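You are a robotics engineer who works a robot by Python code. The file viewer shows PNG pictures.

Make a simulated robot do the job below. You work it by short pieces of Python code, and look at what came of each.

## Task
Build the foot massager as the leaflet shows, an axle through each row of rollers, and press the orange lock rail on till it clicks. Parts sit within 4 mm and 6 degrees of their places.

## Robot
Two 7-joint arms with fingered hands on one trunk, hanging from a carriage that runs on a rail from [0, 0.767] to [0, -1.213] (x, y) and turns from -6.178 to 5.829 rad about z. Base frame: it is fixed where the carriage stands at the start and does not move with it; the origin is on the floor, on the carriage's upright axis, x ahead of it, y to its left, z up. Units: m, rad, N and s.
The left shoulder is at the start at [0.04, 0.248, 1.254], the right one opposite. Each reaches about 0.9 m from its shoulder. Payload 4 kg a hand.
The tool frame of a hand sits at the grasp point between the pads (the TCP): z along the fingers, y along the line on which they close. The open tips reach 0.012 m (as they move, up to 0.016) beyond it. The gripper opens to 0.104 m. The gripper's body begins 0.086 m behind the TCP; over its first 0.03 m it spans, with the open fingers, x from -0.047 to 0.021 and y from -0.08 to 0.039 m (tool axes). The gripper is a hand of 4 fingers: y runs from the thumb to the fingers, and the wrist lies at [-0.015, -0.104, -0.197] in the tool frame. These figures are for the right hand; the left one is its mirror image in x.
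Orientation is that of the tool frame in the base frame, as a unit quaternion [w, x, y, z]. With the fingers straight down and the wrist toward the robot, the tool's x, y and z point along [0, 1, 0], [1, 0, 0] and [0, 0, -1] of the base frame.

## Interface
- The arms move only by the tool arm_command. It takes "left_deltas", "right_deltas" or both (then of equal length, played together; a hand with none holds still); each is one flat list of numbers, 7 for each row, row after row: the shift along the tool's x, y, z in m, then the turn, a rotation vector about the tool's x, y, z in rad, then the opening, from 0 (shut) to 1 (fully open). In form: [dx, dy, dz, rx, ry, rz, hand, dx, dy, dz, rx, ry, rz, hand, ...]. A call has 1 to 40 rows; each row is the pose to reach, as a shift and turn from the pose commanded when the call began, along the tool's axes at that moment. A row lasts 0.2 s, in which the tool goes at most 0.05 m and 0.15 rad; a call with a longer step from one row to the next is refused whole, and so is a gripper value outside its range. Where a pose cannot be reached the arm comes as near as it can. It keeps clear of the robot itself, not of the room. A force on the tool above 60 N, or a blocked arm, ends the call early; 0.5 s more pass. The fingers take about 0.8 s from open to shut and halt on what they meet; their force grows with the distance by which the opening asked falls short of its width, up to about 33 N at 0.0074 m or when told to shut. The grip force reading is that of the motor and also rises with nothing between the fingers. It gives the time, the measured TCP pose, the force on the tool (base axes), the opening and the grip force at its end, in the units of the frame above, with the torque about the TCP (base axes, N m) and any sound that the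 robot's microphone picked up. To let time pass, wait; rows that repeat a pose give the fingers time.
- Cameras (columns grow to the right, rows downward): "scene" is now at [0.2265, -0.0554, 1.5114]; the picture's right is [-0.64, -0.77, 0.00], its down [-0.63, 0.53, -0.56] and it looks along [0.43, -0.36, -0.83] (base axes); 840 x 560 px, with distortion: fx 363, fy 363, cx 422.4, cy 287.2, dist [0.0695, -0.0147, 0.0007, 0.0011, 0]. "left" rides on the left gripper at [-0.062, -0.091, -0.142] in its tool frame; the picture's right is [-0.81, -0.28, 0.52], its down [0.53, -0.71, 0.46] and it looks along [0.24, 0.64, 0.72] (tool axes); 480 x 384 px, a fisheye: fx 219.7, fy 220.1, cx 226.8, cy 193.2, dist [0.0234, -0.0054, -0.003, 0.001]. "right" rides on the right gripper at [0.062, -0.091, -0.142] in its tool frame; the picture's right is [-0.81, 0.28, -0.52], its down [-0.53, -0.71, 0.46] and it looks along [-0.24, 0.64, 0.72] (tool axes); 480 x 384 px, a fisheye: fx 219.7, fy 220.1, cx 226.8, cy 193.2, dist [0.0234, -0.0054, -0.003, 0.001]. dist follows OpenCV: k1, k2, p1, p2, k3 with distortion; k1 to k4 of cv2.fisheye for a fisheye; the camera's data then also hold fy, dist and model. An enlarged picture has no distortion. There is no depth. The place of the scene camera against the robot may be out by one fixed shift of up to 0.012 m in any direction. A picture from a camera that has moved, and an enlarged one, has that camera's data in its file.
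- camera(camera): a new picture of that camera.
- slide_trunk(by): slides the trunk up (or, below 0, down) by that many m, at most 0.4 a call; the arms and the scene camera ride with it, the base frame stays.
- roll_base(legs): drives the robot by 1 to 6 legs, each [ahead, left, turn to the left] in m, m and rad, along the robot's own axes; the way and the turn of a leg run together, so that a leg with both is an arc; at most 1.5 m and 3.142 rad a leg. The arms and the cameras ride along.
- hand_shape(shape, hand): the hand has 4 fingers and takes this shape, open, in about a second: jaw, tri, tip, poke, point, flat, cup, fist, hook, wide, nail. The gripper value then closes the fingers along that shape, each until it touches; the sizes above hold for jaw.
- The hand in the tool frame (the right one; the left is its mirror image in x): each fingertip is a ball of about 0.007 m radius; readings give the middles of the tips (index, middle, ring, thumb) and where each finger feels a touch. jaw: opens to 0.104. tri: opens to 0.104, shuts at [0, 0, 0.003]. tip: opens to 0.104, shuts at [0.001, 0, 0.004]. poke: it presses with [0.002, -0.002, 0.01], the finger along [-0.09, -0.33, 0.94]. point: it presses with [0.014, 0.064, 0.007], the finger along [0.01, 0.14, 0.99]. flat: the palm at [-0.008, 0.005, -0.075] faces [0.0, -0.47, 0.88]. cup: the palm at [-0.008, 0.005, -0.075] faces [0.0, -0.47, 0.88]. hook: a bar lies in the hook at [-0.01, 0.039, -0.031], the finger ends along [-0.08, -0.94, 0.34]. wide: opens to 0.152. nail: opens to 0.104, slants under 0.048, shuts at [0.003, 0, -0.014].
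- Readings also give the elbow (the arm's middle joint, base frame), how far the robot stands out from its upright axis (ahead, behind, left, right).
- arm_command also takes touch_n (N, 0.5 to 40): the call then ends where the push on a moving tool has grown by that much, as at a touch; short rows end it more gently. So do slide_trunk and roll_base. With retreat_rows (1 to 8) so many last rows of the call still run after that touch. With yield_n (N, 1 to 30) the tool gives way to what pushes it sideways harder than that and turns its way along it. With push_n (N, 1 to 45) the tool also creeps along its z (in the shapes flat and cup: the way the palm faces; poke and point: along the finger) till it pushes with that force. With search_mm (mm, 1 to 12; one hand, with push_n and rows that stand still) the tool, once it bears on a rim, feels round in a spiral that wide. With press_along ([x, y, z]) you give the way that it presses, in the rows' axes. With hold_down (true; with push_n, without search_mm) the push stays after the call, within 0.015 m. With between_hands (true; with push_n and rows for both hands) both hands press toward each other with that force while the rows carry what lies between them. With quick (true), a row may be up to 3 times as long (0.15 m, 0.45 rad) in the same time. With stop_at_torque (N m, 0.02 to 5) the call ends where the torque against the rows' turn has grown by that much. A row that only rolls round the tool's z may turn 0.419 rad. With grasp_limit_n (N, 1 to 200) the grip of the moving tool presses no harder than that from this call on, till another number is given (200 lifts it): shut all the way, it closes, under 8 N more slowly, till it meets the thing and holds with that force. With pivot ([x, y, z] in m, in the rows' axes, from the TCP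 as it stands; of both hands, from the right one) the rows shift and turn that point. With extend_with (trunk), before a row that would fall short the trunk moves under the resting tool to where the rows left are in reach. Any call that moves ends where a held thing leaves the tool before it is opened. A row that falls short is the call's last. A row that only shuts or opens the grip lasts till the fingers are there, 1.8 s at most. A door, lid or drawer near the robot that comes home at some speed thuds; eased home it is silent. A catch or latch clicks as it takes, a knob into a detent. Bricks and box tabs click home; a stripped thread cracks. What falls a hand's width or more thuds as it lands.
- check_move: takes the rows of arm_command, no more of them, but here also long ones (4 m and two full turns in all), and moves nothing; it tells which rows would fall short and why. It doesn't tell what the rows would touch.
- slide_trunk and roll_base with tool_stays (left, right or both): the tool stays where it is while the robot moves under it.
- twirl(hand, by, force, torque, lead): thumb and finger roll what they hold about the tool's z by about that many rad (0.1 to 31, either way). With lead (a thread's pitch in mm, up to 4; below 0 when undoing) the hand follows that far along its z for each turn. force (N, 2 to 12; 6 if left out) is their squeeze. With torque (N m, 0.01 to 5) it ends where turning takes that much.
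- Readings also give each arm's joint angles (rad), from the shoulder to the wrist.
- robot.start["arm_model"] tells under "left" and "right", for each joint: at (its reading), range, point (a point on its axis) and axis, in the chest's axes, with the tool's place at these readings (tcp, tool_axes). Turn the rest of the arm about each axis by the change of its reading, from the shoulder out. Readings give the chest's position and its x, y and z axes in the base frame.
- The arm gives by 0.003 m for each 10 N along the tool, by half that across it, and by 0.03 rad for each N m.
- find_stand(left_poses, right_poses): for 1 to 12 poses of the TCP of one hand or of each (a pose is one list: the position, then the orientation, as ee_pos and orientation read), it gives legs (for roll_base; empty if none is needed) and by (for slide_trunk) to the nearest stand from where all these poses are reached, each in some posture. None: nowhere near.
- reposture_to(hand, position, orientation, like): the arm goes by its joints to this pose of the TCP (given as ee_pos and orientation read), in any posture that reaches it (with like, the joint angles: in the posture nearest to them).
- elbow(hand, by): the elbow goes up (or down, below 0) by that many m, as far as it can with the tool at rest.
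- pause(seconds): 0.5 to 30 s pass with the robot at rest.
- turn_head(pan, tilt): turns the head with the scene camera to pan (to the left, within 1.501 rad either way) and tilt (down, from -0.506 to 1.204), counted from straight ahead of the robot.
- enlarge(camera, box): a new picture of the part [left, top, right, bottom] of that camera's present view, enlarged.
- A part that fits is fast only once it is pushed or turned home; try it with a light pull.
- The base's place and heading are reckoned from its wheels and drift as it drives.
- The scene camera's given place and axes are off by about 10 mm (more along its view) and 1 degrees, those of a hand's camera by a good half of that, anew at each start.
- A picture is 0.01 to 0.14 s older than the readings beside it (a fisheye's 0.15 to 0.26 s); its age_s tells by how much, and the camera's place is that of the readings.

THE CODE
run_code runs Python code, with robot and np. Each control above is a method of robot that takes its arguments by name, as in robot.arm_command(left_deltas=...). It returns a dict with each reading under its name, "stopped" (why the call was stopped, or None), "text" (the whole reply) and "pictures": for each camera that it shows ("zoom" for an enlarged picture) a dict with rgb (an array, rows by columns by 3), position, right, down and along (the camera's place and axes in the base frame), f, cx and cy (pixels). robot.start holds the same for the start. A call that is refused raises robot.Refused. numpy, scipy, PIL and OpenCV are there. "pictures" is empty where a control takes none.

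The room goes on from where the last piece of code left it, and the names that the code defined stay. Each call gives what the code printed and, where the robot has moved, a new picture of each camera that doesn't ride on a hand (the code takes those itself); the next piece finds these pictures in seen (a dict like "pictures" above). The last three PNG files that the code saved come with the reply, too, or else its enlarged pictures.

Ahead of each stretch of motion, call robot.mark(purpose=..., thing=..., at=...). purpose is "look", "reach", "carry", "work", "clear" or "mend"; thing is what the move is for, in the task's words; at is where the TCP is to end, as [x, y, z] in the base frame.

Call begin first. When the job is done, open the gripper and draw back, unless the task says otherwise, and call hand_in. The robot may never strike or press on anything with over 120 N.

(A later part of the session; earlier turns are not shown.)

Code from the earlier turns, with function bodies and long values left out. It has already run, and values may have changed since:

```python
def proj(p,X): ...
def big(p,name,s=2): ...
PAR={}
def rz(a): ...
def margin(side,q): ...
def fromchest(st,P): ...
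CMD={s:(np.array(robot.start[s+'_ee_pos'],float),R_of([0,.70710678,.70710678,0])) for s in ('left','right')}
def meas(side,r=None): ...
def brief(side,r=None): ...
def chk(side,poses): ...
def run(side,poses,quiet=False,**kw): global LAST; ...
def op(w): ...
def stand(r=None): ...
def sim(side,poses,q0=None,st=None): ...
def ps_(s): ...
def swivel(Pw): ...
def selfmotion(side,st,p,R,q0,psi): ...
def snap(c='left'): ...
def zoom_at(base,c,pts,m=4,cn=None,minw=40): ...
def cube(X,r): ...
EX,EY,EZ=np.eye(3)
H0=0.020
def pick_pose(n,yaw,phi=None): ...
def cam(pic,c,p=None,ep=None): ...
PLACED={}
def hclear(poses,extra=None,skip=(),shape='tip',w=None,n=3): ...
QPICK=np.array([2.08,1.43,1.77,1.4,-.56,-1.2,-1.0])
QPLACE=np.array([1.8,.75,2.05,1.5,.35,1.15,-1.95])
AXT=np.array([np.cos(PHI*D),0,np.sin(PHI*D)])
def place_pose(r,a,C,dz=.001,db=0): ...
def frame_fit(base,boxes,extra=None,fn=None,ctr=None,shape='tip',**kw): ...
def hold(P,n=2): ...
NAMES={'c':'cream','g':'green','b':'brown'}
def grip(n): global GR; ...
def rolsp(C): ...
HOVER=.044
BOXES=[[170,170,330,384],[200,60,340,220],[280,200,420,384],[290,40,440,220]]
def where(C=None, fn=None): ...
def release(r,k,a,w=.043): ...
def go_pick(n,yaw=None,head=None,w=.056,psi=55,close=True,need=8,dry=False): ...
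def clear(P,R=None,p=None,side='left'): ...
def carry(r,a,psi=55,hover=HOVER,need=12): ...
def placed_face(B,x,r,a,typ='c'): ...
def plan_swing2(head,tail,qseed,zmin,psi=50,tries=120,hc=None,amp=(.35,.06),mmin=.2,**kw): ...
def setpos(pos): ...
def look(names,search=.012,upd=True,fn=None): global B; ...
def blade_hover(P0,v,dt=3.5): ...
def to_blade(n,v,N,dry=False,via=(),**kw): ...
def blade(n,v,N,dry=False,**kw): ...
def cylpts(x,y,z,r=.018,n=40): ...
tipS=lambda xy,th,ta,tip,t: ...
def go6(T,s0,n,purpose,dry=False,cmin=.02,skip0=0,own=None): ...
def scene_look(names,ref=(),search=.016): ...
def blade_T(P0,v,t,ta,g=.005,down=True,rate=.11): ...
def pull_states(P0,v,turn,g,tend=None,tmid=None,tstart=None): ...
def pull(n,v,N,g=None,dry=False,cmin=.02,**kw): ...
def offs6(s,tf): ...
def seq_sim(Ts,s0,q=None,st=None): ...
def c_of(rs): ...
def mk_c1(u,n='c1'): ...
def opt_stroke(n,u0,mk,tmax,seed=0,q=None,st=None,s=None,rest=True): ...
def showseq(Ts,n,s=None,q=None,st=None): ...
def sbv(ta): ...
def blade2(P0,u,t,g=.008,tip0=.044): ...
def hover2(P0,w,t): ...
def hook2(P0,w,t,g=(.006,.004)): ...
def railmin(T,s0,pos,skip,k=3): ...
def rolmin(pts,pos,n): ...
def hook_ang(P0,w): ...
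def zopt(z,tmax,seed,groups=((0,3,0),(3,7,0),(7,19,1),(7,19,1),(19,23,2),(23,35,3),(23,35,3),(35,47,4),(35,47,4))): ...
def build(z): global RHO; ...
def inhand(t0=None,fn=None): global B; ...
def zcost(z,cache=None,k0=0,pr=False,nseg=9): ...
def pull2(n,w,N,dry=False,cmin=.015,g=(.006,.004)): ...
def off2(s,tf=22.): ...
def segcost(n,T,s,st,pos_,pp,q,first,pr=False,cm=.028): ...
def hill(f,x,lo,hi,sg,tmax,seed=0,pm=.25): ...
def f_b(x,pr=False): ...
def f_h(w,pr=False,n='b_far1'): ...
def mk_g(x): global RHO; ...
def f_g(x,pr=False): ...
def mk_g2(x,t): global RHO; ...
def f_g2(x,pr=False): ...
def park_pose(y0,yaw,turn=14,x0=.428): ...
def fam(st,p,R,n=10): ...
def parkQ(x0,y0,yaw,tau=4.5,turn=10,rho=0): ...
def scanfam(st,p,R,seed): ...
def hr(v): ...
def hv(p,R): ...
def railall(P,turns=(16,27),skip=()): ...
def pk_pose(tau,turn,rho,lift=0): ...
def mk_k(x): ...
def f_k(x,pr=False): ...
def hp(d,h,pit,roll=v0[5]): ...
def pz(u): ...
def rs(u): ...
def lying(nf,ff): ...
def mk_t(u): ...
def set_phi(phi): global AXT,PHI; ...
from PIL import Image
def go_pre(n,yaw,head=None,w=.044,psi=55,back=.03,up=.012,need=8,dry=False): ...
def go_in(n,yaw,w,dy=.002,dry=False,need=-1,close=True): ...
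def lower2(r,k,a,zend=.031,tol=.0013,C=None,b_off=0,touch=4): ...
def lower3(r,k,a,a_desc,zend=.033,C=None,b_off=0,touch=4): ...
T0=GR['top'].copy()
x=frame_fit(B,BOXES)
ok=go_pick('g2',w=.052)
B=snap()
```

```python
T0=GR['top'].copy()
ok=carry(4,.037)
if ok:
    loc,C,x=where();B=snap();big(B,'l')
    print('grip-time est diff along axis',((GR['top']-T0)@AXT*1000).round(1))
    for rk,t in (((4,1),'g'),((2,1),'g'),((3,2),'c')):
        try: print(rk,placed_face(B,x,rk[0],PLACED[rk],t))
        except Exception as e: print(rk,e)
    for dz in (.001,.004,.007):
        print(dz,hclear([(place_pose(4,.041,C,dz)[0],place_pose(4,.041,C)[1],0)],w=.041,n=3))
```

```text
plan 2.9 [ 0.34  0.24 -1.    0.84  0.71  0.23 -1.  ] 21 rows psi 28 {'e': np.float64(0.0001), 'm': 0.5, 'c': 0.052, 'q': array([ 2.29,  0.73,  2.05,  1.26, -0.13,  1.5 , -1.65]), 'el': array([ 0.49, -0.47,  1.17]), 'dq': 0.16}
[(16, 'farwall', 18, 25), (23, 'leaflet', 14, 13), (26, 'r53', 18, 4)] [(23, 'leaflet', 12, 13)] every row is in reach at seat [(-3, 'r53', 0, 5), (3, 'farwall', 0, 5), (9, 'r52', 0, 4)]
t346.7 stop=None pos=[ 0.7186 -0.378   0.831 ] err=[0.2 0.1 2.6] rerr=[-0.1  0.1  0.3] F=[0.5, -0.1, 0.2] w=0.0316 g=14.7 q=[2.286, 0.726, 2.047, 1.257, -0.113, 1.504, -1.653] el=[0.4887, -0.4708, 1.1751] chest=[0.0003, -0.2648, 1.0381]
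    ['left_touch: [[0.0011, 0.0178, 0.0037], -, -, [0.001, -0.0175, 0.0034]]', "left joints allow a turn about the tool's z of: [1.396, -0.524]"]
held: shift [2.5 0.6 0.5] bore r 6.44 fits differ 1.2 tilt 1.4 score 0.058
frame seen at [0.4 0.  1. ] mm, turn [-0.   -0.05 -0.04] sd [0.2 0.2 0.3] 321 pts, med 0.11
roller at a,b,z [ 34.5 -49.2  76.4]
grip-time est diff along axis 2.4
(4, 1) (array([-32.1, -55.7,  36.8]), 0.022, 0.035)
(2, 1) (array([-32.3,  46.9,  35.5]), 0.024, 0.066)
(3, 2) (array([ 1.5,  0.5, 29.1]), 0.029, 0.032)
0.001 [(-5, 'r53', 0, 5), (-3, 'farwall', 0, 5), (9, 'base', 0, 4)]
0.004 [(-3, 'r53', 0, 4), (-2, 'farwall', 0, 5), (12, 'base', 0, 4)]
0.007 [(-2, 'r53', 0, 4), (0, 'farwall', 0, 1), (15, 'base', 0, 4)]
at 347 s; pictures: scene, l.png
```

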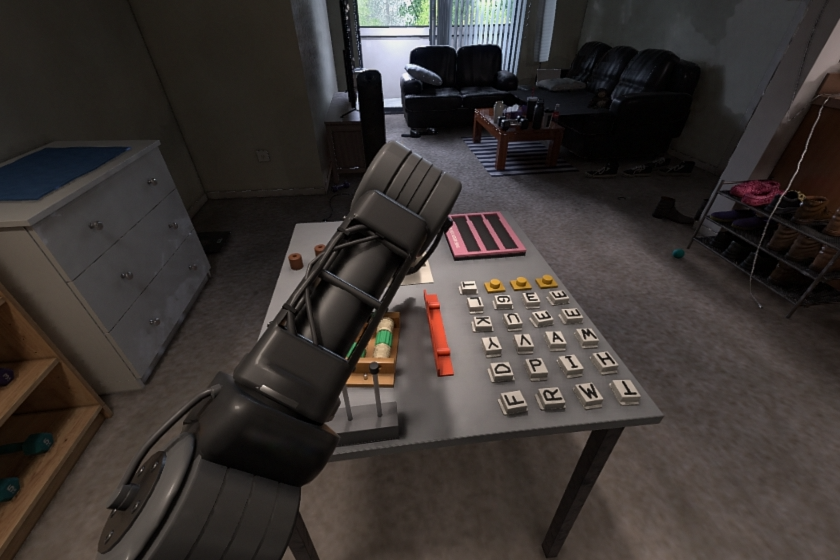

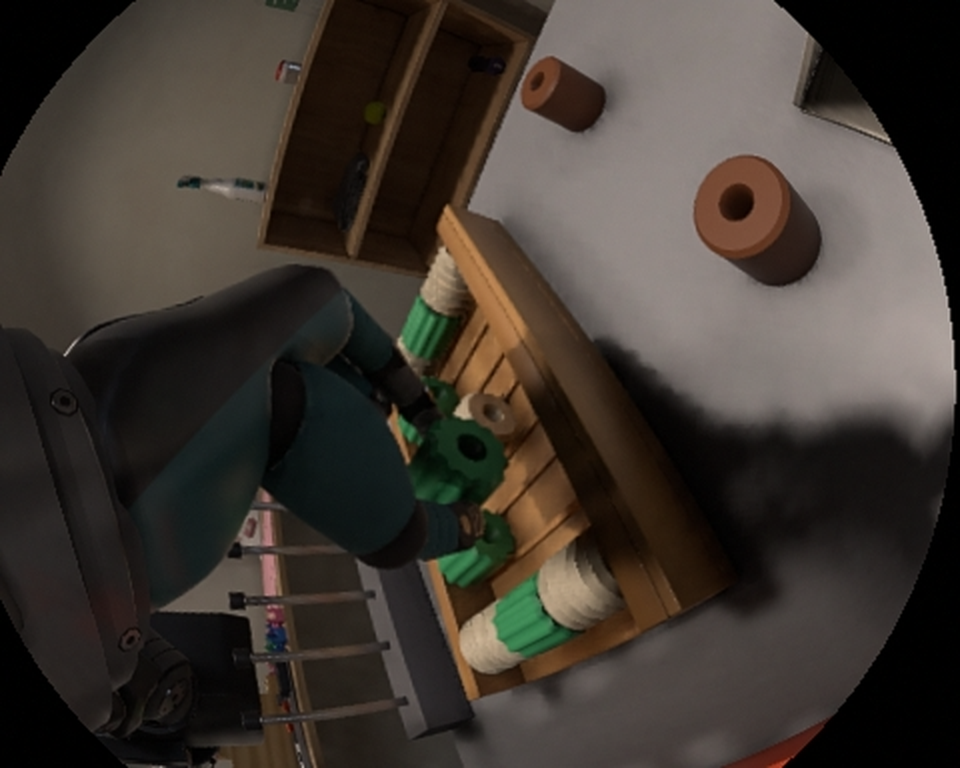

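```python
import cv2
def show_held(tops,fn='z',gain=2.0):
    B=snap();p,R=meas('left');z=zoom_at(B,'left',cube(p+R@tops[0],.022),m=0);cq=cam(z,'left')
    im=np.clip(255*(z['rgb']/255.*gain)**.8,0,255).astype(np.uint8).copy();e1=R@EY;e2=R@np.cross(AXT,EY);th=np.linspace(0,2*np.pi,48,endpoint=False)
    for T,col in zip(tops,[(255,0,0),(255,255,0),(0,255,255)]):
        for rr in (.00665,.0165):
            X=p+R@T+rr*(np.outer(np.cos(th),e1)+np.outer(np.sin(th),e2))
            for u in proj(cq,X): cv2.circle(im,(int(round(u[0])),int(round(u[1]))),1,col,-1)
    Image.fromarray(im).save(fn+'.png')
show_held([T0,GR['top']])
```

```text
at 347 s; pictures: z.png
```

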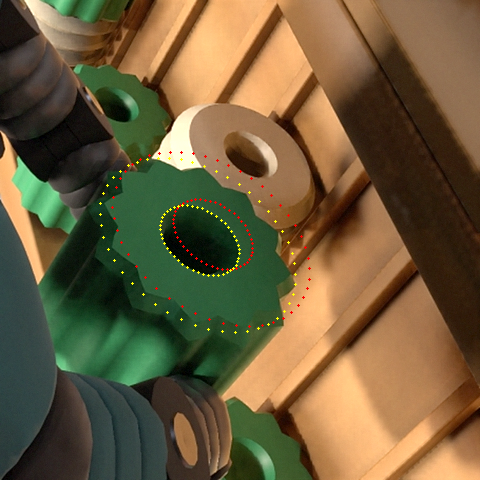

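```python
loc=lower3(4,3,a=.0405,a_desc=.037,zend=.0335,b_off=.001,C=GR['top']+.019*AXT)
big(snap(),'l')
```

```text
frame seen at [0.1 0.1 0.7] mm, turn [-0.03 -0.02 -0.02] sd [0.3 0.2 0.3] 319 pts, med 0.1
roller at a,b,z [ 34.7 -49.2  76.7]
t349.1 stop=None pos=[ 0.7236 -0.3819  0.7853] err=[-0.2 -1.1  0.1] rerr=[-0.1  0.1  0.3] F=[-0.3, 0.2, 0.9] w=0.0315 g=15.3 q=[2.185, 0.794, 2.143, 1.192, -0.098, 1.475, -1.616] el=[0.5053, -0.469, 1.1458] chest=[0.0003, -0.2648, 1.038]
    ['left_touch: [[0.0006, 0.0179, 0.0034], -, -, [0.0005, -0.0168, 0.0027]]', "left joints allow a turn about the tool's z of: [1.396, -0.524]"]
frame seen at [-0.8  0.  -0.2] mm, turn [-0.   -0.01 -0.07] sd [1.  0.3 0.7] 164 pts, med 0.1
roller at a,b,z [ 41.2 -52.1  31.9]
at 349 s; pictures: scene, l.png
```

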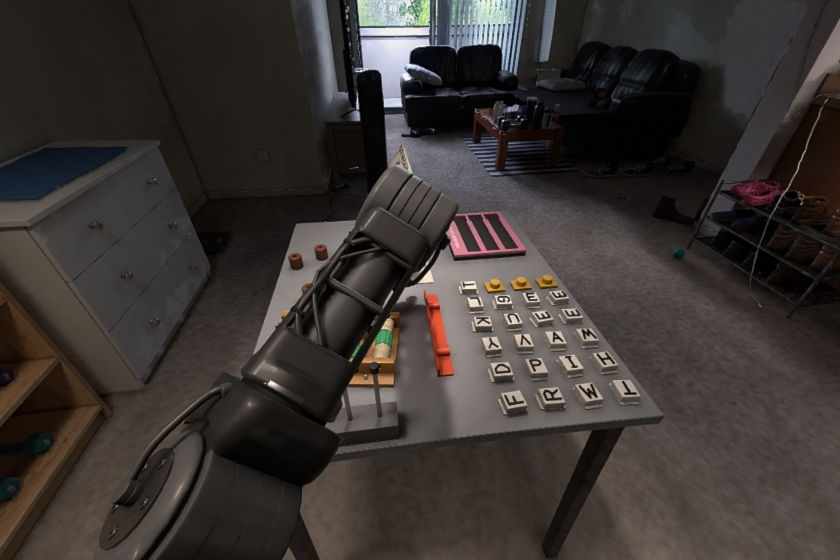

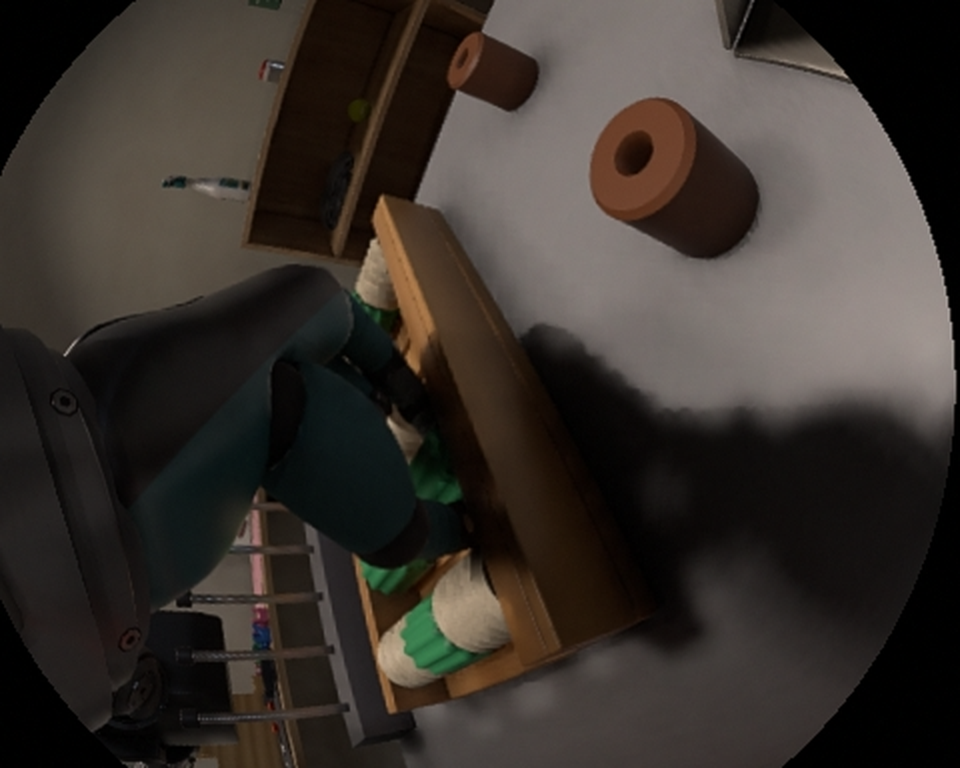

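```python
release(4,3,.041,w=.040)
brief('left');big(snap(),'l')
for y in range(-50,-14,5):
    pk,R=pick_pose('g1',y);pk=pk+.002*R[:,1]
    ps=[(pk-d*R[:,2]+[0,0,d*.25],R,op(.05)) for d in (0,.015,.03,.05)]
    wr=pk+R@np.array([.015,-.104,-.197]);sh=fromchest(stand(),np.array([[.04,.2483,0]]))[0]
    print(y,round(np.linalg.norm(wr-sh),3),hclear(ps,skip=('g1','table'),w=.05,n=3))
pc,Rc=CMD['left'];ea=rz(PAR['fyaw'])[:,0]
head=[(pc-.0005*ea+[0,0,.012],Rc,None,.3),(pc-.001*ea+[0,0,.03],Rc,None,.6),(pc-.002*ea+[0,0,.05],Rc)]
go_pick('g1',yaw=-35,head=head,w=.05,dry=True)
```

```text
t350.1 stop=None pos=[ 0.7238 -0.3818  0.7856] err=[-0.  -0.6  0.2] rerr=[-0.  -0.1  0.2] F=[1.1, 0.3, 0.6] w=0.0372 g=0.0 q=[2.187, 0.794, 2.142, 1.192, -0.098, 1.475, -1.616] el=[0.5053, -0.469, 1.1458] chest=[0.0003, -0.2647, 1.0381]
    ['left_touch: [-, -, -, [-0.0011, -0.0348, 0.0019]]', "left joints allow a turn about the tool's z of: [1.396, -0.524]"]
-50 0.681 [(-10, 'b_far1', 0, 22), (12, 'leaflet', 0, 4), (28, 'b3', 0, 12)]
-45 0.675 [(-3, 'b_far1', 0, 22), (10, 'leaflet', 0, 4), (33, 'b3', 0, 12)]
-40 0.672 [(5, 'b_far1', 0, 22), (9, 'leaflet', 0, 4), (41, 'b3', 0, 12)]
-35 0.671 [(7, 'leaflet', 0, 4), (13, 'b_far1', 0, 22), (43, 'b4', 0, 12)]
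-30 0.671 [(6, 'leaflet', 0, 4), (19, 'b_far1', 1, 15), (35, 'b4', 0, 12)]
-25 0.673 [(5, 'leaflet', 0, 4), (21, 'b_far1', 1, 2), (30, 'b4', 0, 12)]
-20 0.678 [(0, 'leaflet', 0, 12), (20, 'lstand', 0, 12), (21, 'b_far1', 0, 2)]
-15 0.684 [(-15, 'leaflet', 0, 12), (3, 'lstand', 0, 12), (22, 'b_far1', 0, 2)]
plan 9.06 [ 0.25  0.12 -0.91 -0.39 -0.51  0.04 -0.33] 24 rows psi 43 {'e': np.float64(0.0039), 'm': 0.0, 'c': 0.035, 'q': array([ 1.43,  1.29,  2.57,  0.56, -0.68, -0.02, -0.46]), 'el': array([ 0.57, -0.36,  1.  ]), 'dq': 0.53}
[(8, 'leaflet', 21, 4), (11, 'table', 21, 4), (13, 'b_far1', 21, 22)] [(22, 'farwall', 1, 4)] every row is in reach
at 350 s; pictures: scene, l.png
```

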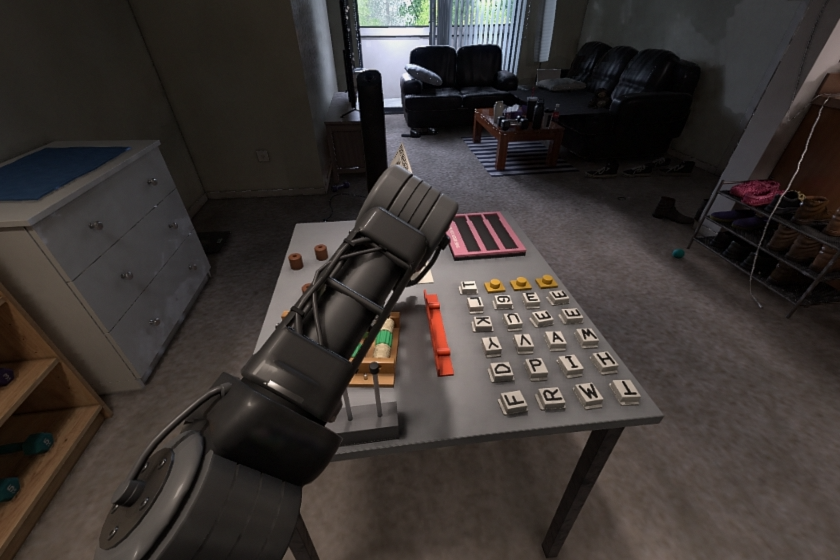

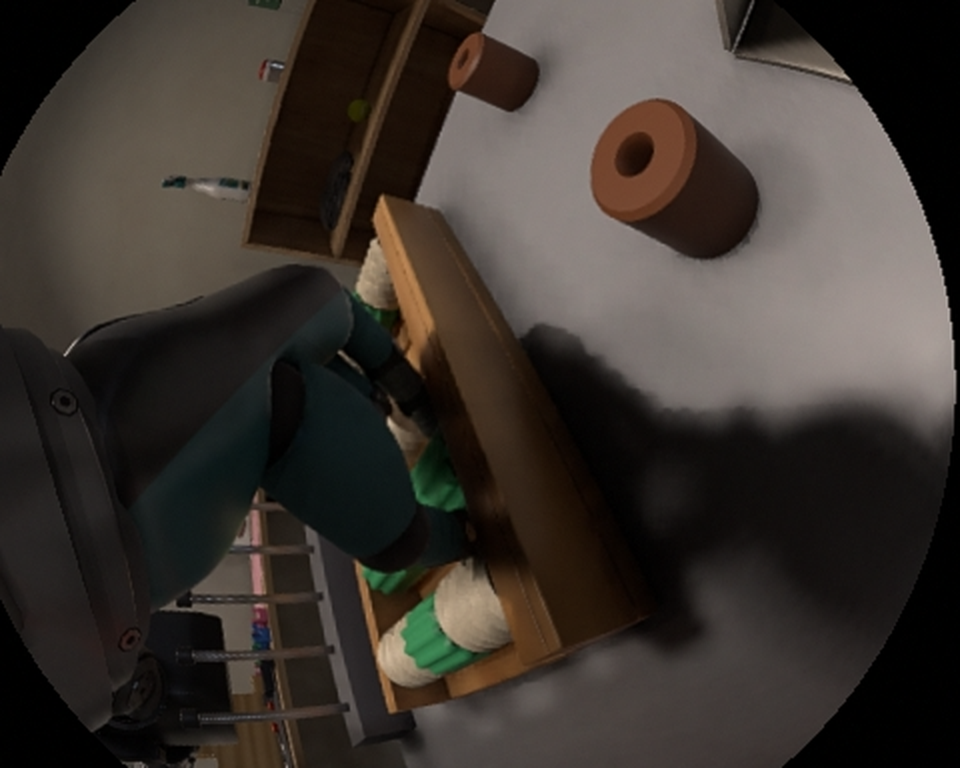

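```python
print(QPICK,QPLACE)
print([ (j['range']) for j in robot.start['arm_model']['left']['joints']] if 'joints' in robot.start['arm_model']['left'] else robot.start['arm_model']['left'].keys())
sh=fromchest(stand(),np.array([[.04,.2483,0]]))[0]
for phi in (33,28,24,20):
  set_phi(phi)
  for y in (-40,-35,-30):
    pk,R=pick_pose('g1',y);pk=pk+.002*R[:,1]
    ps=[(pk-d*R[:,2]+[0,0,d*.25],R,op(.05)) for d in (0,.015,.03,.05)]
    wr=pk+R@np.array([.015,-.104,-.197])
    print(phi,y,round(np.linalg.norm(wr-sh),3),wr.round(3),hclear(ps,skip=('g1',),w=.05,n=4))
set_phi(33)
```

```text
[ 2.08  1.43  1.77  1.4  -0.56 -1.2  -1.  ] [ 1.8   0.75  2.05  1.5   0.35  1.15 -1.95]
dict_keys(['at', 'range', 'point', 'axis', 'slides', 'tcp', 'tool_axes'])
33 -40 0.672 [ 0.899 -0.316  0.867] [(5, 'b_far1', 0, 22), (9, 'leaflet', 0, 4), (10, 'table', 0, 4), (41, 'b3', 0, 12)]
33 -35 0.671 [ 0.897 -0.334  0.867] [(7, 'leaflet', 0, 4), (10, 'table', 0, 4), (13, 'b_far1', 0, 22), (43, 'b4', 0, 12)]
33 -30 0.671 [ 0.896 -0.352  0.867] [(6, 'leaflet', 0, 4), (10, 'table', 0, 4), (19, 'b_far1', 1, 15), (35, 'b4', 0, 12)]
28 -40 0.67 [ 0.893 -0.311  0.851] [(5, 'b_far1', 0, 22), (7, 'table', 0, 9), (9, 'leaflet', 0, 4), (25, 'b3', 0, 12)]
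28 -35 0.668 [ 0.89  -0.329  0.851] [(7, 'leaflet', 0, 4), (7, 'table', 0, 9), (12, 'b_far1', 0, 19), (31, 'b4', 0, 12)]
28 -30 0.668 [ 0.889 -0.348  0.851] [(6, 'leaflet', 0, 4), (7, 'table', 0, 9), (16, 'b_far1', 1, 2), (21, 'b4', 0, 12)]
24 -40 0.67 [ 0.889 -0.308  0.838] [(4, 'b_far1', 0, 19), (4, 'table', 0, 9), (9, 'leaflet', 0, 4), (13, 'b3', 0, 12)]
24 -35 0.668 [ 0.886 -0.326  0.838] [(4, 'table', 0, 9), (7, 'leaflet', 0, 4), (11, 'b_far1', 0, 19), (23, 'b4', 0, 12)]
24 -30 0.668 [ 0.885 -0.345  0.838] [(4, 'table', 0, 9), (6, 'leaflet', 0, 4), (11, 'b4', 0, 12), (14, 'b_far1', 1, 2)]
20 -40 0.671 [ 0.886 -0.305  0.825] [(0, 'table', 0, 9), (1, 'b3', 0, 12), (4, 'b_far1', 0, 19), (9, 'leaflet', 0, 4)]
20 -35 0.669 [ 0.883 -0.324  0.825] [(0, 'table', 0, 9), (7, 'leaflet', 0, 4), (10, 'b_far1', 1, 2), (16, 'b3', 1, 12)]
20 -30 0.668 [ 0.881 -0.343  0.825] [(0, 'table', 0, 9), (1, 'b4', 0, 12), (6, 'leaflet', 0, 4), (11, 'b_far1', 1, 2)]
at 350 s; pictures: none, as the robot has not moved
```

```python
print(np.array(robot.start['arm_model']['left']['range']).round(2).tolist())
import time
set_phi(30);w=.05;yaw=-35
pk,Rp=pick_pose('g1',yaw);pk=pk+.002*Rp[:,1]+[0,0,.001]-.001*Rp[:,2]
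for psi in (30,45,60,75,90):
    q,e,P_=selfmotion('left',stand(),pk,Rp,QPICK,psi);print(psi,q.round(2),round(e,4),round(margin('left',q),2),round(clear(P_),3),P_[3].round(3))
tail=[(pk-.05*Rp[:,2]+[0,0,.02],Rp,op(w)),(pk-.025*Rp[:,2]+[0,0,.005],Rp,op(w),.5),(pk,Rp,op(w),.25)]
t0=time.time()
Pg=plan_swing2(head,tail,QPICK,PAR['zt']+.085,psi=55,tries=120,hc=(20,4,6,{}));print(time.time()-t0)
s=sim('left',Pg)
for t in s['T'][-10:]: print(t[0].round(2),round(t[1],4),round(clear(t[2]),3),round(swivel(t[2])))
```

```text
[[-1.15, 2.97], [-0.4, 2.57], [-2.57, 2.57], [0.03, 2.51], [-2.86, 2.86], [-2.01, 2.01], [-3.0, 3.0]]
30 [ 1.28  1.26  2.57  0.55 -0.32 -0.07 -0.64] 0.0002 0.0 0.025 [ 0.565 -0.362  0.99 ]
45 [ 1.28  1.26  2.57  0.55 -0.32 -0.07 -0.64] 0.0002 0.0 0.025 [ 0.565 -0.362  0.99 ]
60 [ 1.2   1.23  2.49  0.55 -0.67 -0.08 -0.14] 0.0002 0.07 0.018 [ 0.563 -0.367  0.982]
75 [ 1.07  1.17  2.36  0.55 -0.87 -0.13  0.31] 0.0002 0.2 0.006 [ 0.559 -0.373  0.968]
90 [ 0.94  1.12  2.24  0.55 -0.89 -0.18  0.58] 0.0 0.33 -0.007 [ 0.554 -0.375  0.953]
plan 4.66 [ 0.79  0.43 -0.27 -0.02  0.06  0.71  0.56 -0.72  0.37 -0.39] 27 rows psi 51 {'e': np.float64(0.0002), 'm': 0.0, 'c': 0.025, 'q': array([ 1.28,  1.26,  2.57,  0.55, -0.32, -0.07, -0.64]), 'el': array([ 0.57, -0.36,  0.99]), 'dq': 0.15}
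7.659604549407959
[ 1.39  0.9   1.93  1.08 -0.01 -0.02 -0.62] 0.0 0.029 83
[ 1.51  0.95  1.96  1.07 -0.06 -0.12 -0.65] 0.0001 0.044 74
[ 1.66  1.02  2.    1.05 -0.15 -0.21 -0.68] 0.0001 0.061 64
[ 1.77  1.09  2.03  1.01 -0.26 -0.26 -0.69] 0.0001 0.072 55
[ 1.75  1.14  2.11  0.92 -0.27 -0.25 -0.7 ] 0.0 0.065 52
[ 1.65  1.18  2.21  0.83 -0.25 -0.2  -0.73] 0.0001 0.054 51
[ 1.56  1.21  2.31  0.75 -0.23 -0.16 -0.75] 0.0001 0.045 51
[ 1.47  1.24  2.4   0.67 -0.22 -0.12 -0.77] 0.0001 0.038 50
[ 1.37  1.26  2.52  0.59 -0.22 -0.08 -0.78] 0.0001 0.03 49
[ 1.28  1.26  2.57  0.55 -0.32 -0.07 -0.64] 0.0002 0.025 51
at 350 s; pictures: none, as the robot has not moved
```

```python
set_phi(30);w=.05;yaw=-38
pk,Rp=pick_pose('g1',yaw);pk=pk+.002*Rp[:,1]+[0,0,.001]-.001*Rp[:,2]
tail=[(pk-.05*Rp[:,2]+[0,0,.02],Rp,op(w)),(pk-.025*Rp[:,2]+[0,0,.005],Rp,op(w),.5),(pk,Rp,op(w),.25)]
Pg=plan_swing2(head,tail,QPICK,PAR['zt']+.085,psi=38,tries=200,hc=(20,4,6,{}),mmin=.1)
s=sim('left',Pg)
for t in s['T'][::2]+[s['T'][-1]]: print(t[0].round(2),round(t[1],4),round(clear(t[2]),3),round(swivel(t[2])))
print(hclear(Pg[2:],skip=('g1',)),hclear(Pg[4:-6],skip=('g1',)),chk('left',Pg))
```

```text
plan 6.95 [-0.93  0.06  0.11 -0.07 -0.09  1.   -0.82  0.44  0.05 -0.41] 24 rows psi -12 {'e': np.float64(0.0002), 'm': 0.13, 'c': 0.04, 'q': array([ 2.48,  1.57,  2.44,  0.53,  0.67, -0.17, -2.75]), 'el': array([ 0.57, -0.3 ,  1.01]), 'dq': 0.29}
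[ 2.19  0.79  2.13  1.2  -0.1   1.47 -1.62] 0.0 0.043 28
[ 2.26  0.74  2.06  1.23 -0.11  1.49 -1.65] 0.0 0.047 29
[ 2.34  0.73  1.95  1.25 -0.14  1.34 -1.72] 0.0 0.058 30
[ 2.44  0.76  1.84  1.24 -0.15  1.1  -1.78] 0.0 0.088 29
[ 2.57  0.82  1.73  1.2  -0.1   0.9  -1.82] 0.0 0.127 26
[ 2.71  0.88  1.65  1.16 -0.02  0.71 -1.81] 0.0 0.159 22
[ 2.79  0.95  1.62  1.14  0.05  0.48 -1.78] 0.0 0.158 18
[ 2.82  1.04  1.64  1.12  0.09  0.18 -1.74] 0.0 0.145 15
[ 2.82  1.18  1.7   1.06  0.07 -0.14 -1.76] 0.0001 0.12 12
[ 2.74  1.32  1.83  0.9   0.1  -0.25 -1.83] 0.0001 0.09 9
[ 2.59  1.43  2.05  0.73  0.27 -0.2  -2.06] 0.0 0.068 5
[ 2.46  1.53  2.36  0.58  0.57 -0.17 -2.55] 0.0002 0.046 -6
[ 2.48  1.57  2.44  0.53  0.67 -0.17 -2.75] 0.0002 0.04 -12
[(8, 'b_far1', 21, 22), (9, 'leaflet', 21, 4), (11, 'table', 21, 9)] [(22, 'leaflet', 0, 13), (28, 'b_far1', 13, 9), (38, 'farwall', 0, 4)] every row is in reach
left fingertips at the last pose, as now bent (base frame): [[1.115, -0.331, 0.772], [1.053, -0.317, 0.796], [1.04, -0.309, 0.786], [1.083, -0.371, 0.772]]
at 350 s; pictures: scene
```

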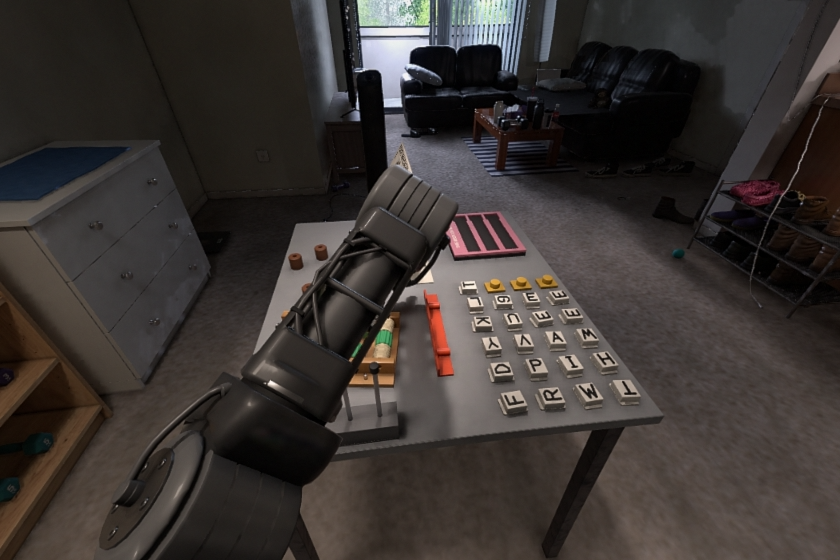

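```python
set_phi(30);w=.05;yaw=-37
pk,Rp=pick_pose('g1',yaw);pk=pk+.002*Rp[:,1]+[0,0,.001]-.001*Rp[:,2]
tail=[(pk-.05*Rp[:,2]+[0,0,.02],Rp,op(w)),(pk-.025*Rp[:,2]+[0,0,.005],Rp,op(w),.5),(pk,Rp,op(w),.25)]
cands=[]
for i in range(4):
    Pg=plan_swing2(head,tail,QPICK,PAR['zt']+.085,psi=52,tries=100,hc=(20,4,6,{}),mmin=.03);s=sim('left',Pg)
    cands.append((Pg,s))
for Pg,s in cands: print(len(Pg),ps_(s),round(swivel(s['T'][-1][2])),[round(swivel(t[2])) for t in s['T'][::3]])
```

```text
plan 3.12 [ 1.    0.55 -0.99  0.13 -0.58 -0.51 -0.95  0.29  0.51 -0.94] 30 rows psi 54 {'e': np.float64(0.0002), 'm': 0.0, 'c': 0.024, 'q': array([ 1.24,  1.26,  2.57,  0.54, -0.52, -0.11, -0.42]), 'el': array([ 0.57, -0.36,  0.99]), 'dq': 0.16}
plan 4.23 [ 0.3   0.13 -1.   -0.12  0.56 -0.07 -0.16  0.27 -0.05 -0.82] 27 rows psi 54 {'e': np.float64(0.0002), 'm': 0.0, 'c': 0.023, 'q': array([ 1.24,  1.26,  2.57,  0.54, -0.52, -0.11, -0.42]), 'el': array([ 0.57, -0.36,  0.99]), 'dq': 0.36}
plan 4.07 [ 0.2  -0.05 -0.51  0.11 -0.54 -0.33 -0.02 -0.4   0.27  0.27] 25 rows psi 54 {'e': np.float64(0.0002), 'm': 0.0, 'c': 0.024, 'q': array([ 1.24,  1.26,  2.57,  0.54, -0.52, -0.11, -0.42]), 'el': array([ 0.57, -0.36,  0.99]), 'dq': 0.38}
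plan 4.22 [ 0.36 -0.35 -0.5   0.2  -0.41 -0.22 -0.35 -1.    0.44 -0.1 ] 27 rows psi 54 {'e': np.float64(0.0002), 'm': 0.0, 'c': 0.023, 'q': array([ 1.24,  1.26,  2.57,  0.54, -0.52, -0.11, -0.42]), 'el': array([ 0.57, -0.36,  0.99]), 'dq': 0.36}
30 {'e': np.float64(0.0002), 'm': 0.0, 'c': 0.024, 'q': array([ 1.24,  1.26,  2.57,  0.54, -0.52, -0.11, -0.42]), 'el': array([ 0.57, -0.36,  0.99]), 'dq': 0.16} 54 [28, 31, 40, 52, 67, 82, 93, 79, 58, 53]
27 {'e': np.float64(0.0002), 'm': 0.0, 'c': 0.023, 'q': array([ 1.24,  1.26,  2.57,  0.54, -0.52, -0.11, -0.42]), 'el': array([ 0.57, -0.36,  0.99]), 'dq': 0.36} 54 [28, 30, 38, 48, 61, 74, 66, 45, 42]
25 {'e': np.float64(0.0002), 'm': 0.0, 'c': 0.024, 'q': array([ 1.24,  1.26,  2.57,  0.54, -0.52, -0.11, -0.42]), 'el': array([ 0.57, -0.36,  0.99]), 'dq': 0.38} 54 [28, 30, 34, 42, 54, 64, 42, 37, 54]
27 {'e': np.float64(0.0002), 'm': 0.0, 'c': 0.023, 'q': array([ 1.24,  1.26,  2.57,  0.54, -0.52, -0.11, -0.42]), 'el': array([ 0.57, -0.36,  0.99]), 'dq': 0.36} 54 [28, 29, 29, 36, 52, 75, 69, 43, 40]
at 350 s; pictures: none, as the robot has not moved
```

```python
Pg=cands[0][0];c=hclear(Pg[2:],skip=('g1',));c2=hclear(Pg[4:-6],skip=('g1',),n=1);t=chk('left',Pg).split('\n')[0];print(c,c2,t)
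if 'every' in t and c[0][0]>4 and c2[0][0]>12:
    robot.mark(purpose='reach',thing='green roller',at=pk.tolist())
    if run('left',hold(Pg,1)):
        o=look(['g1'],upd=False);p,R=meas('left')
        X=np.array([*o['g1'][:2],PAR['zt']+H0]);print('roller in tool',(R.T@(X-p)*1000).round(1))
        big(B,'l')
```

```text
[(9, 'leaflet', 27, 4), (10, 'b_far1', 27, 22), (11, 'table', 27, 9)] [(21, 'leaflet', 12, 13)] every row is in reach
t356.5 stop=None pos=[ 1.0964 -0.3494  0.7746] err=[-1.2 -1.9  0.8] rerr=[0.1 0.3 0.1] F=[-0.9, 0.8, 1.1] w=0.0499 g=0.1 q=[1.3, 1.272, 2.567, 0.552, -0.471, -0.096, -0.534] el=[0.5638, -0.3593, 0.9925] chest=[0.0003, -0.2648, 1.0384]
    ["left joints allow a turn about the tool's z of: [0.175, 0.0]"]
g1 [-2.9 -1.7] 0.059 6.5 ok | 
roller in tool [ 2.3 -2.9  3.7]
at 356 s; pictures: scene, l.png
```

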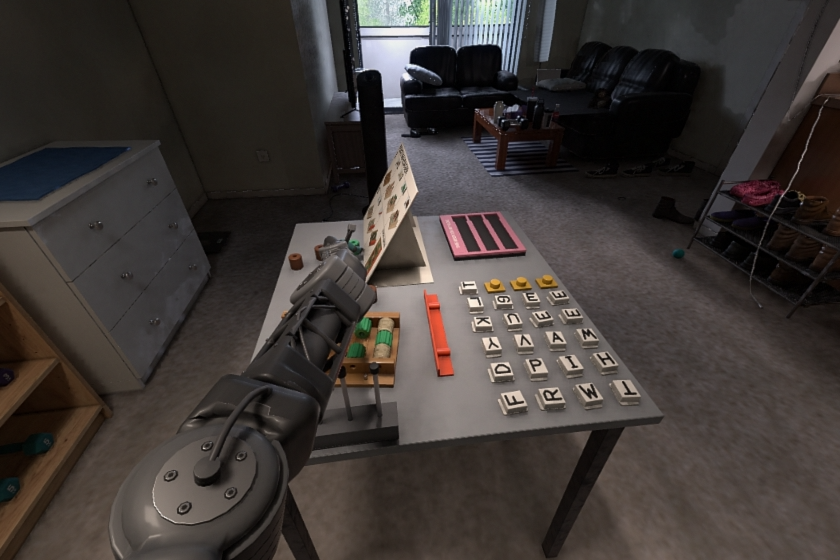

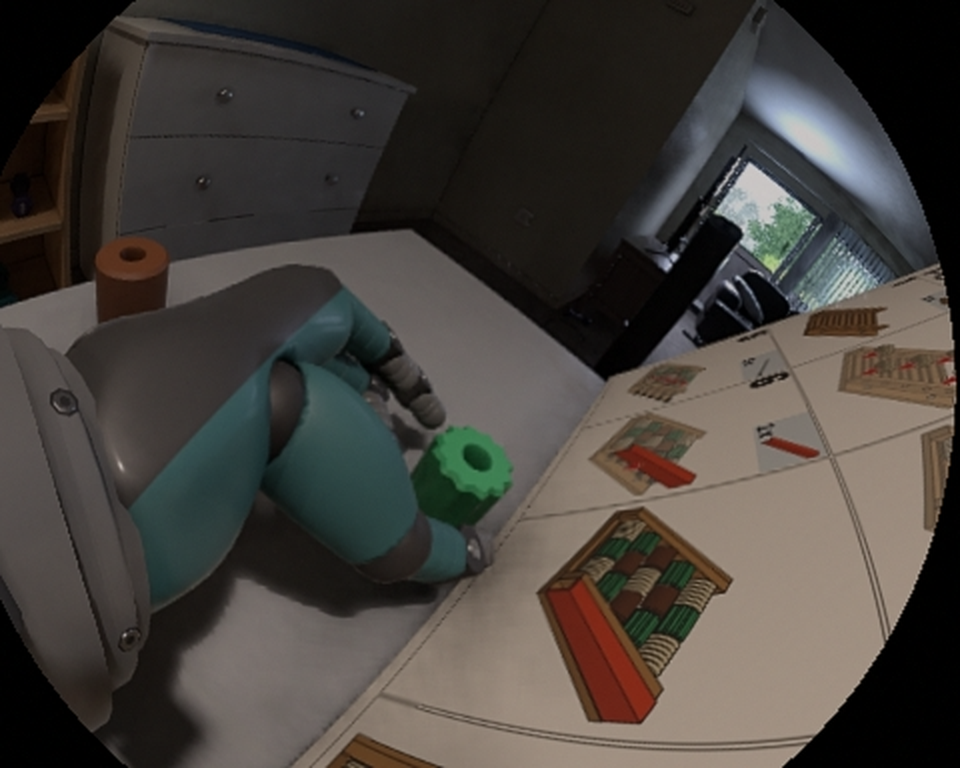

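```python
ok=grip('g1');T0=GR['top'].copy()
def carry2(r,a,psi=50,hover=HOVER,need=12,head=None,tries=150,dry=False):
    C=GR['top']+.019*AXT;C[1]=-.001;pc,Rc=CMD['left'];ph,Rs=place_pose(r,a,C,hover)
    if head is None: head=[(pc+[-.002,0,.02],Rc,None,.5),(pc+[-.02,0.005,.05],Rc,None,.8)]
    P=plan_swing2(head,[(ph+[0,0,.02],Rs),(ph,Rs,None,.5)],QPLACE,PAR['zt']+.09,psi=psi,tries=tries,hc=(22,4,3,dict(extra=rolsp(C),w=.036)),mmin=0)
    c=hclear(P[2:],extra=rolsp(C),w=.036);c2=hclear(P[4:-3],extra=rolsp(C),w=.036,n=1);t=chk('left',P).split('\n')[0];print(c,c2,t,'at seat',hclear([(place_pose(r,a,C,.001)[0],Rs,0)],w=.044))
    global PC;PC=P
    if dry or 'every' not in t or c[0][0]<2 or c2[0][0]<need: return False
    robot.mark(purpose='carry',thing=f"{NAMES[GR['n'][0]]} roller to row {r}",at=place_pose(r,a,C)[0].tolist())
    return run('left',hold(P,2))
if ok:
    carry2(2,.037,dry=True);s=sim('left',PC)
    for t in s['T'][::2]: print(t[0].round(2),round(t[1],4),round(clear(t[2]),3),round(swivel(t[2])))
```

```text
t358.2 stop=None pos=[ 1.0963 -0.3491  0.7744] err=[-1.3 -1.6  0.6] rerr=[0.2 0.3 0.3] F=[0.0, -0.8, -0.3] w=0.0295 g=15.5 q=[1.304, 1.272, 2.566, 0.553, -0.471, -0.098, -0.534] el=[0.5638, -0.3593, 0.9925] chest=[0.0003, -0.2648, 1.0384]
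    ['left_touch: [[0.0005, 0.018, 0.0036], -, -, [0.0005, -0.0162, 0.0031]]', "left joints allow a turn about the tool's z of: [0.175, 0.0]"]
centre in tool [2.3 1.2 3.2] bore r 6.58 0.059
plan 3.14 [ 0.36  0.59 -0.38  0.38  0.37  0.24  0.55 -0.13 -0.54  0.49] 24 rows psi 28 {'e': np.float64(0.0001), 'm': 0.07, 'c': 0.032, 'q': array([ 2.43,  0.8 ,  1.86,  1.36, -0.2 ,  1.31, -1.72]), 'el': array([ 0.51, -0.43,  1.19]), 'dq': 0.19}
[(16, 'farwall', 21, 25), (27, 'r13', 21, 0), (28, 'b_far1', 0, 9)] [(32, 'b_far1', 2, 27)] every row is in reach at seat [(-4, 'r13', 0, 1), (2, 'farwall', 0, 5), (8, 'base', 0, 4)]
[ 1.37  1.26  2.49  0.59 -0.47 -0.11 -0.53] 0.0 0.032 50
[ 1.69  1.15  2.11  0.84 -0.44 -0.21 -0.5 ] 0.0 0.06 55
[ 1.58  1.03  2.01  0.94 -0.3  -0.07 -0.48] 0.0001 0.053 67
[ 1.46  0.98  1.99  0.9  -0.26  0.19 -0.46] 0.0001 0.038 75
[ 1.53  0.99  1.98  0.87 -0.31  0.47 -0.59] 0.0001 0.035 71
[ 1.65  0.99  1.96  0.88 -0.34  0.67 -0.78] 0.0 0.038 65
[ 1.8   0.97  1.92  0.94 -0.35  0.81 -1.01] 0.0 0.046 59
[ 1.95  0.92  1.88  1.04 -0.36  0.93 -1.24] 0.0 0.058 53
[ 2.1   0.87  1.86  1.13 -0.34  1.05 -1.44] 0.0 0.067 46
[ 2.23  0.83  1.85  1.21 -0.31  1.18 -1.59] 0.0 0.078 39
[ 2.38  0.79  1.83  1.31 -0.24  1.28 -1.7 ] 0.0 0.095 32
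[ 2.44  0.79  1.85  1.36 -0.2   1.31 -1.73] 0.0 0.1 28
at 358 s; pictures: scene, 1298_zoom.png
```

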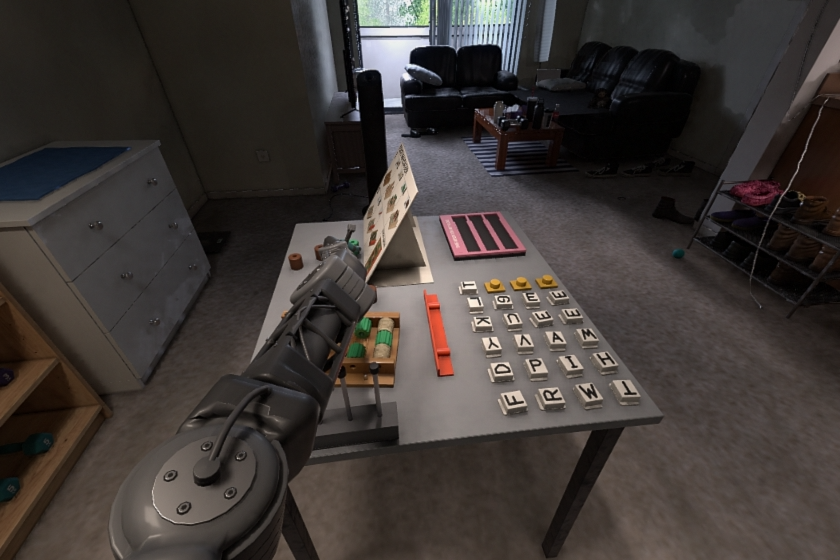

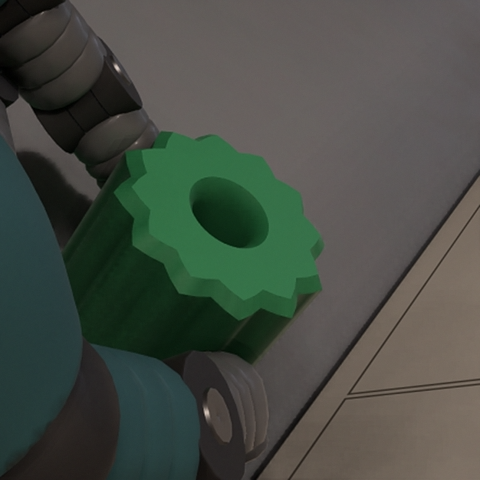

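```python
C=GR['top']+.019*AXT
robot.mark(purpose='carry',thing='green roller to row 2',at=place_pose(2,.041,C)[0].tolist())
if run('left',hold(PC,2)):
    loc,C,x=where();B=snap();big(B,'l')
    print('grip-time est diff along axis',((GR['top']-T0)@AXT*1000).round(1))
    show_held([T0,GR['top']])
    for dz in (.001,.004,.007):
        print(dz,hclear([(place_pose(2,.041,C,dz)[0],place_pose(2,.041,C)[1],0)],w=.041,n=3))
```

```text
t363.6 stop=None pos=[ 0.7364 -0.2738  0.8263] err=[0.8 2.1 0. ] rerr=[-0.1 -0.1 -0.1] F=[-0.2, 0.9, 0.2] w=0.0294 g=14.6 q=[2.443, 0.803, 1.85, 1.358, -0.202, 1.309, -1.724] el=[0.5084, -0.4304, 1.1888] chest=[0.0003, -0.2648, 1.0379]
    ['left_touch: [[-0.0003, 0.0176, 0.0037], -, -, [0.0016, -0.0169, 0.0034]]', "left joints allow a turn about the tool's z of: [1.222, -0.873]"]
held: shift [-0.6 -0.3  0.3] bore r 6.68 fits differ 0.3 tilt 0.4 score 0.057
frame seen at [ 0.7  1.7 -0.4] mm, turn [ 0.06 -0.04  0.04] sd [0.3 0.3 0.3] 233 pts, med 0.09
roller at a,b,z [37.4 54.3 73.7]
grip-time est diff along axis -0.4
0.001 [(-2, 'farwall', 0, 5), (0, 'r13', 0, 1), (9, 'base', 0, 4)]
0.004 [(-1, 'farwall', 0, 5), (1, 'r13', 0, 1), (12, 'base', 0, 4)]
0.007 [(1, 'farwall', 0, 1), (3, 'r13', 0, 1), (14, 'r32', 0, 4)]
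at 364 s; pictures: scene, l.png, z.png
```

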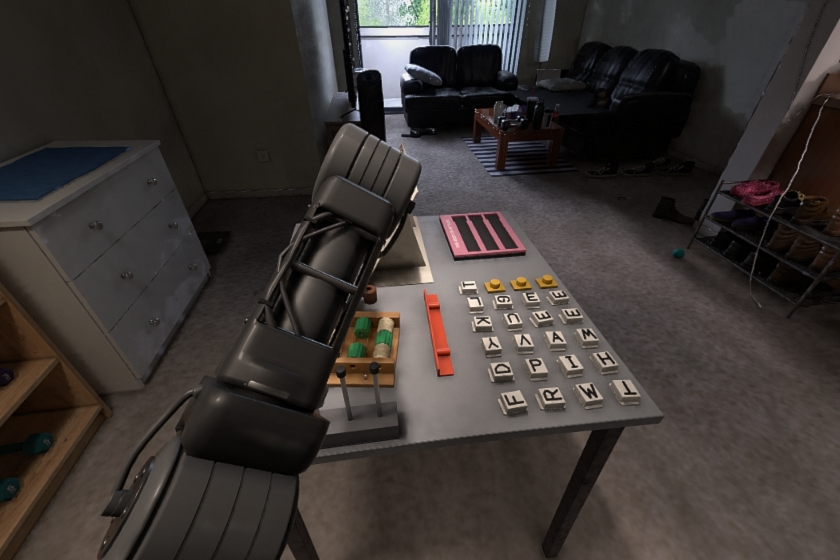

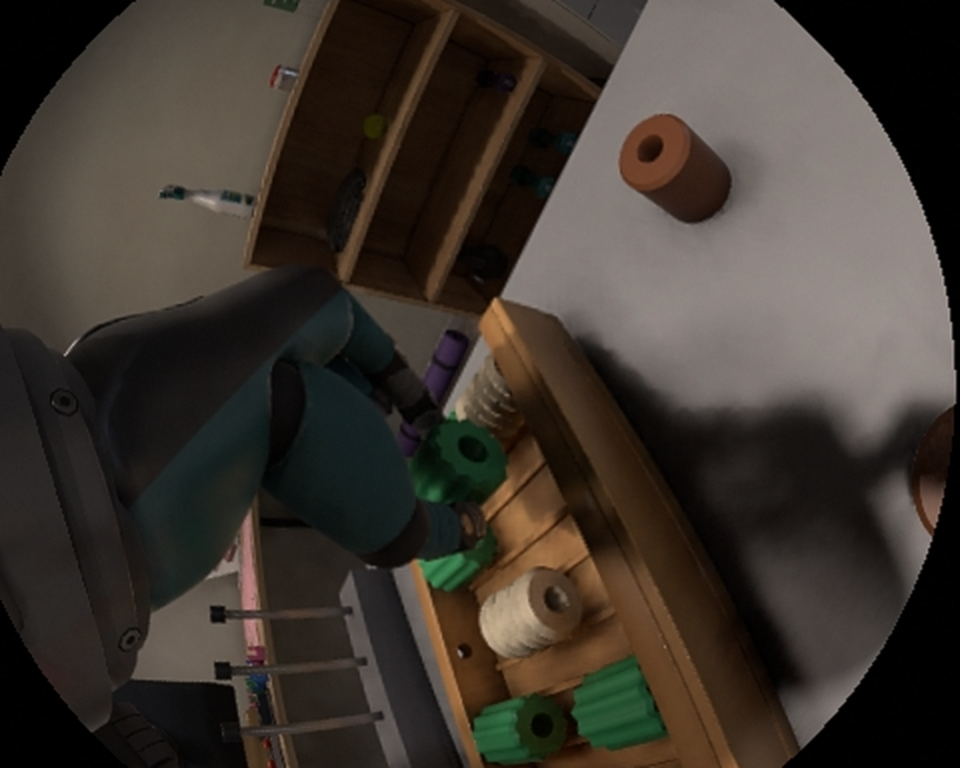

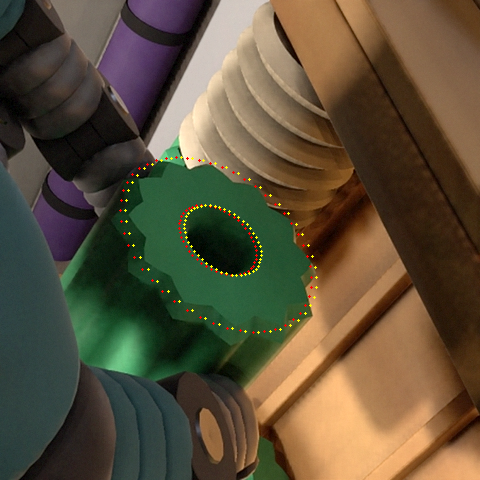

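```python
loc=lower3(2,3,a=.0408,a_desc=.0375,zend=.033,b_off=0)
big(snap(),'l')
```

```text
held: shift [0.1 0.1 0.1] bore r 6.65 fits differ 0.5 tilt 0.4 score 0.057
frame seen at [ 0.7  1.7 -0.4] mm, turn [ 0.06 -0.04  0.04] sd [0.3 0.3 0.3] 233 pts, med 0.1
roller at a,b,z [37.2 54.5 73.6]
t366.0 stop=None pos=[ 0.7406 -0.2783  0.7867] err=[1.8 0.5 1. ] rerr=[-0.1 -0.1 -0.1] F=[0.4, -0.1, -0.5] w=0.0294 g=15.1 q=[2.375, 0.871, 1.937, 1.319, -0.204, 1.276, -1.676] el=[0.52, -0.4312, 1.1664] chest=[0.0003, -0.2648, 1.0379]
    ['left_touch: [[0.0003, 0.0181, 0.0035], -, -, [0.0006, -0.0169, 0.0032]]', "left joints allow a turn about the tool's z of: [1.222, -0.873]"]
frame seen at [0.2 0.8 1.2] mm, turn [ 0.08 -0.06  0.07] sd [0.5 0.5 0.4] 134 pts, med 0.12
roller at a,b,z [42.5 51.6 32.4]
at 366 s; pictures: scene, l.png
```

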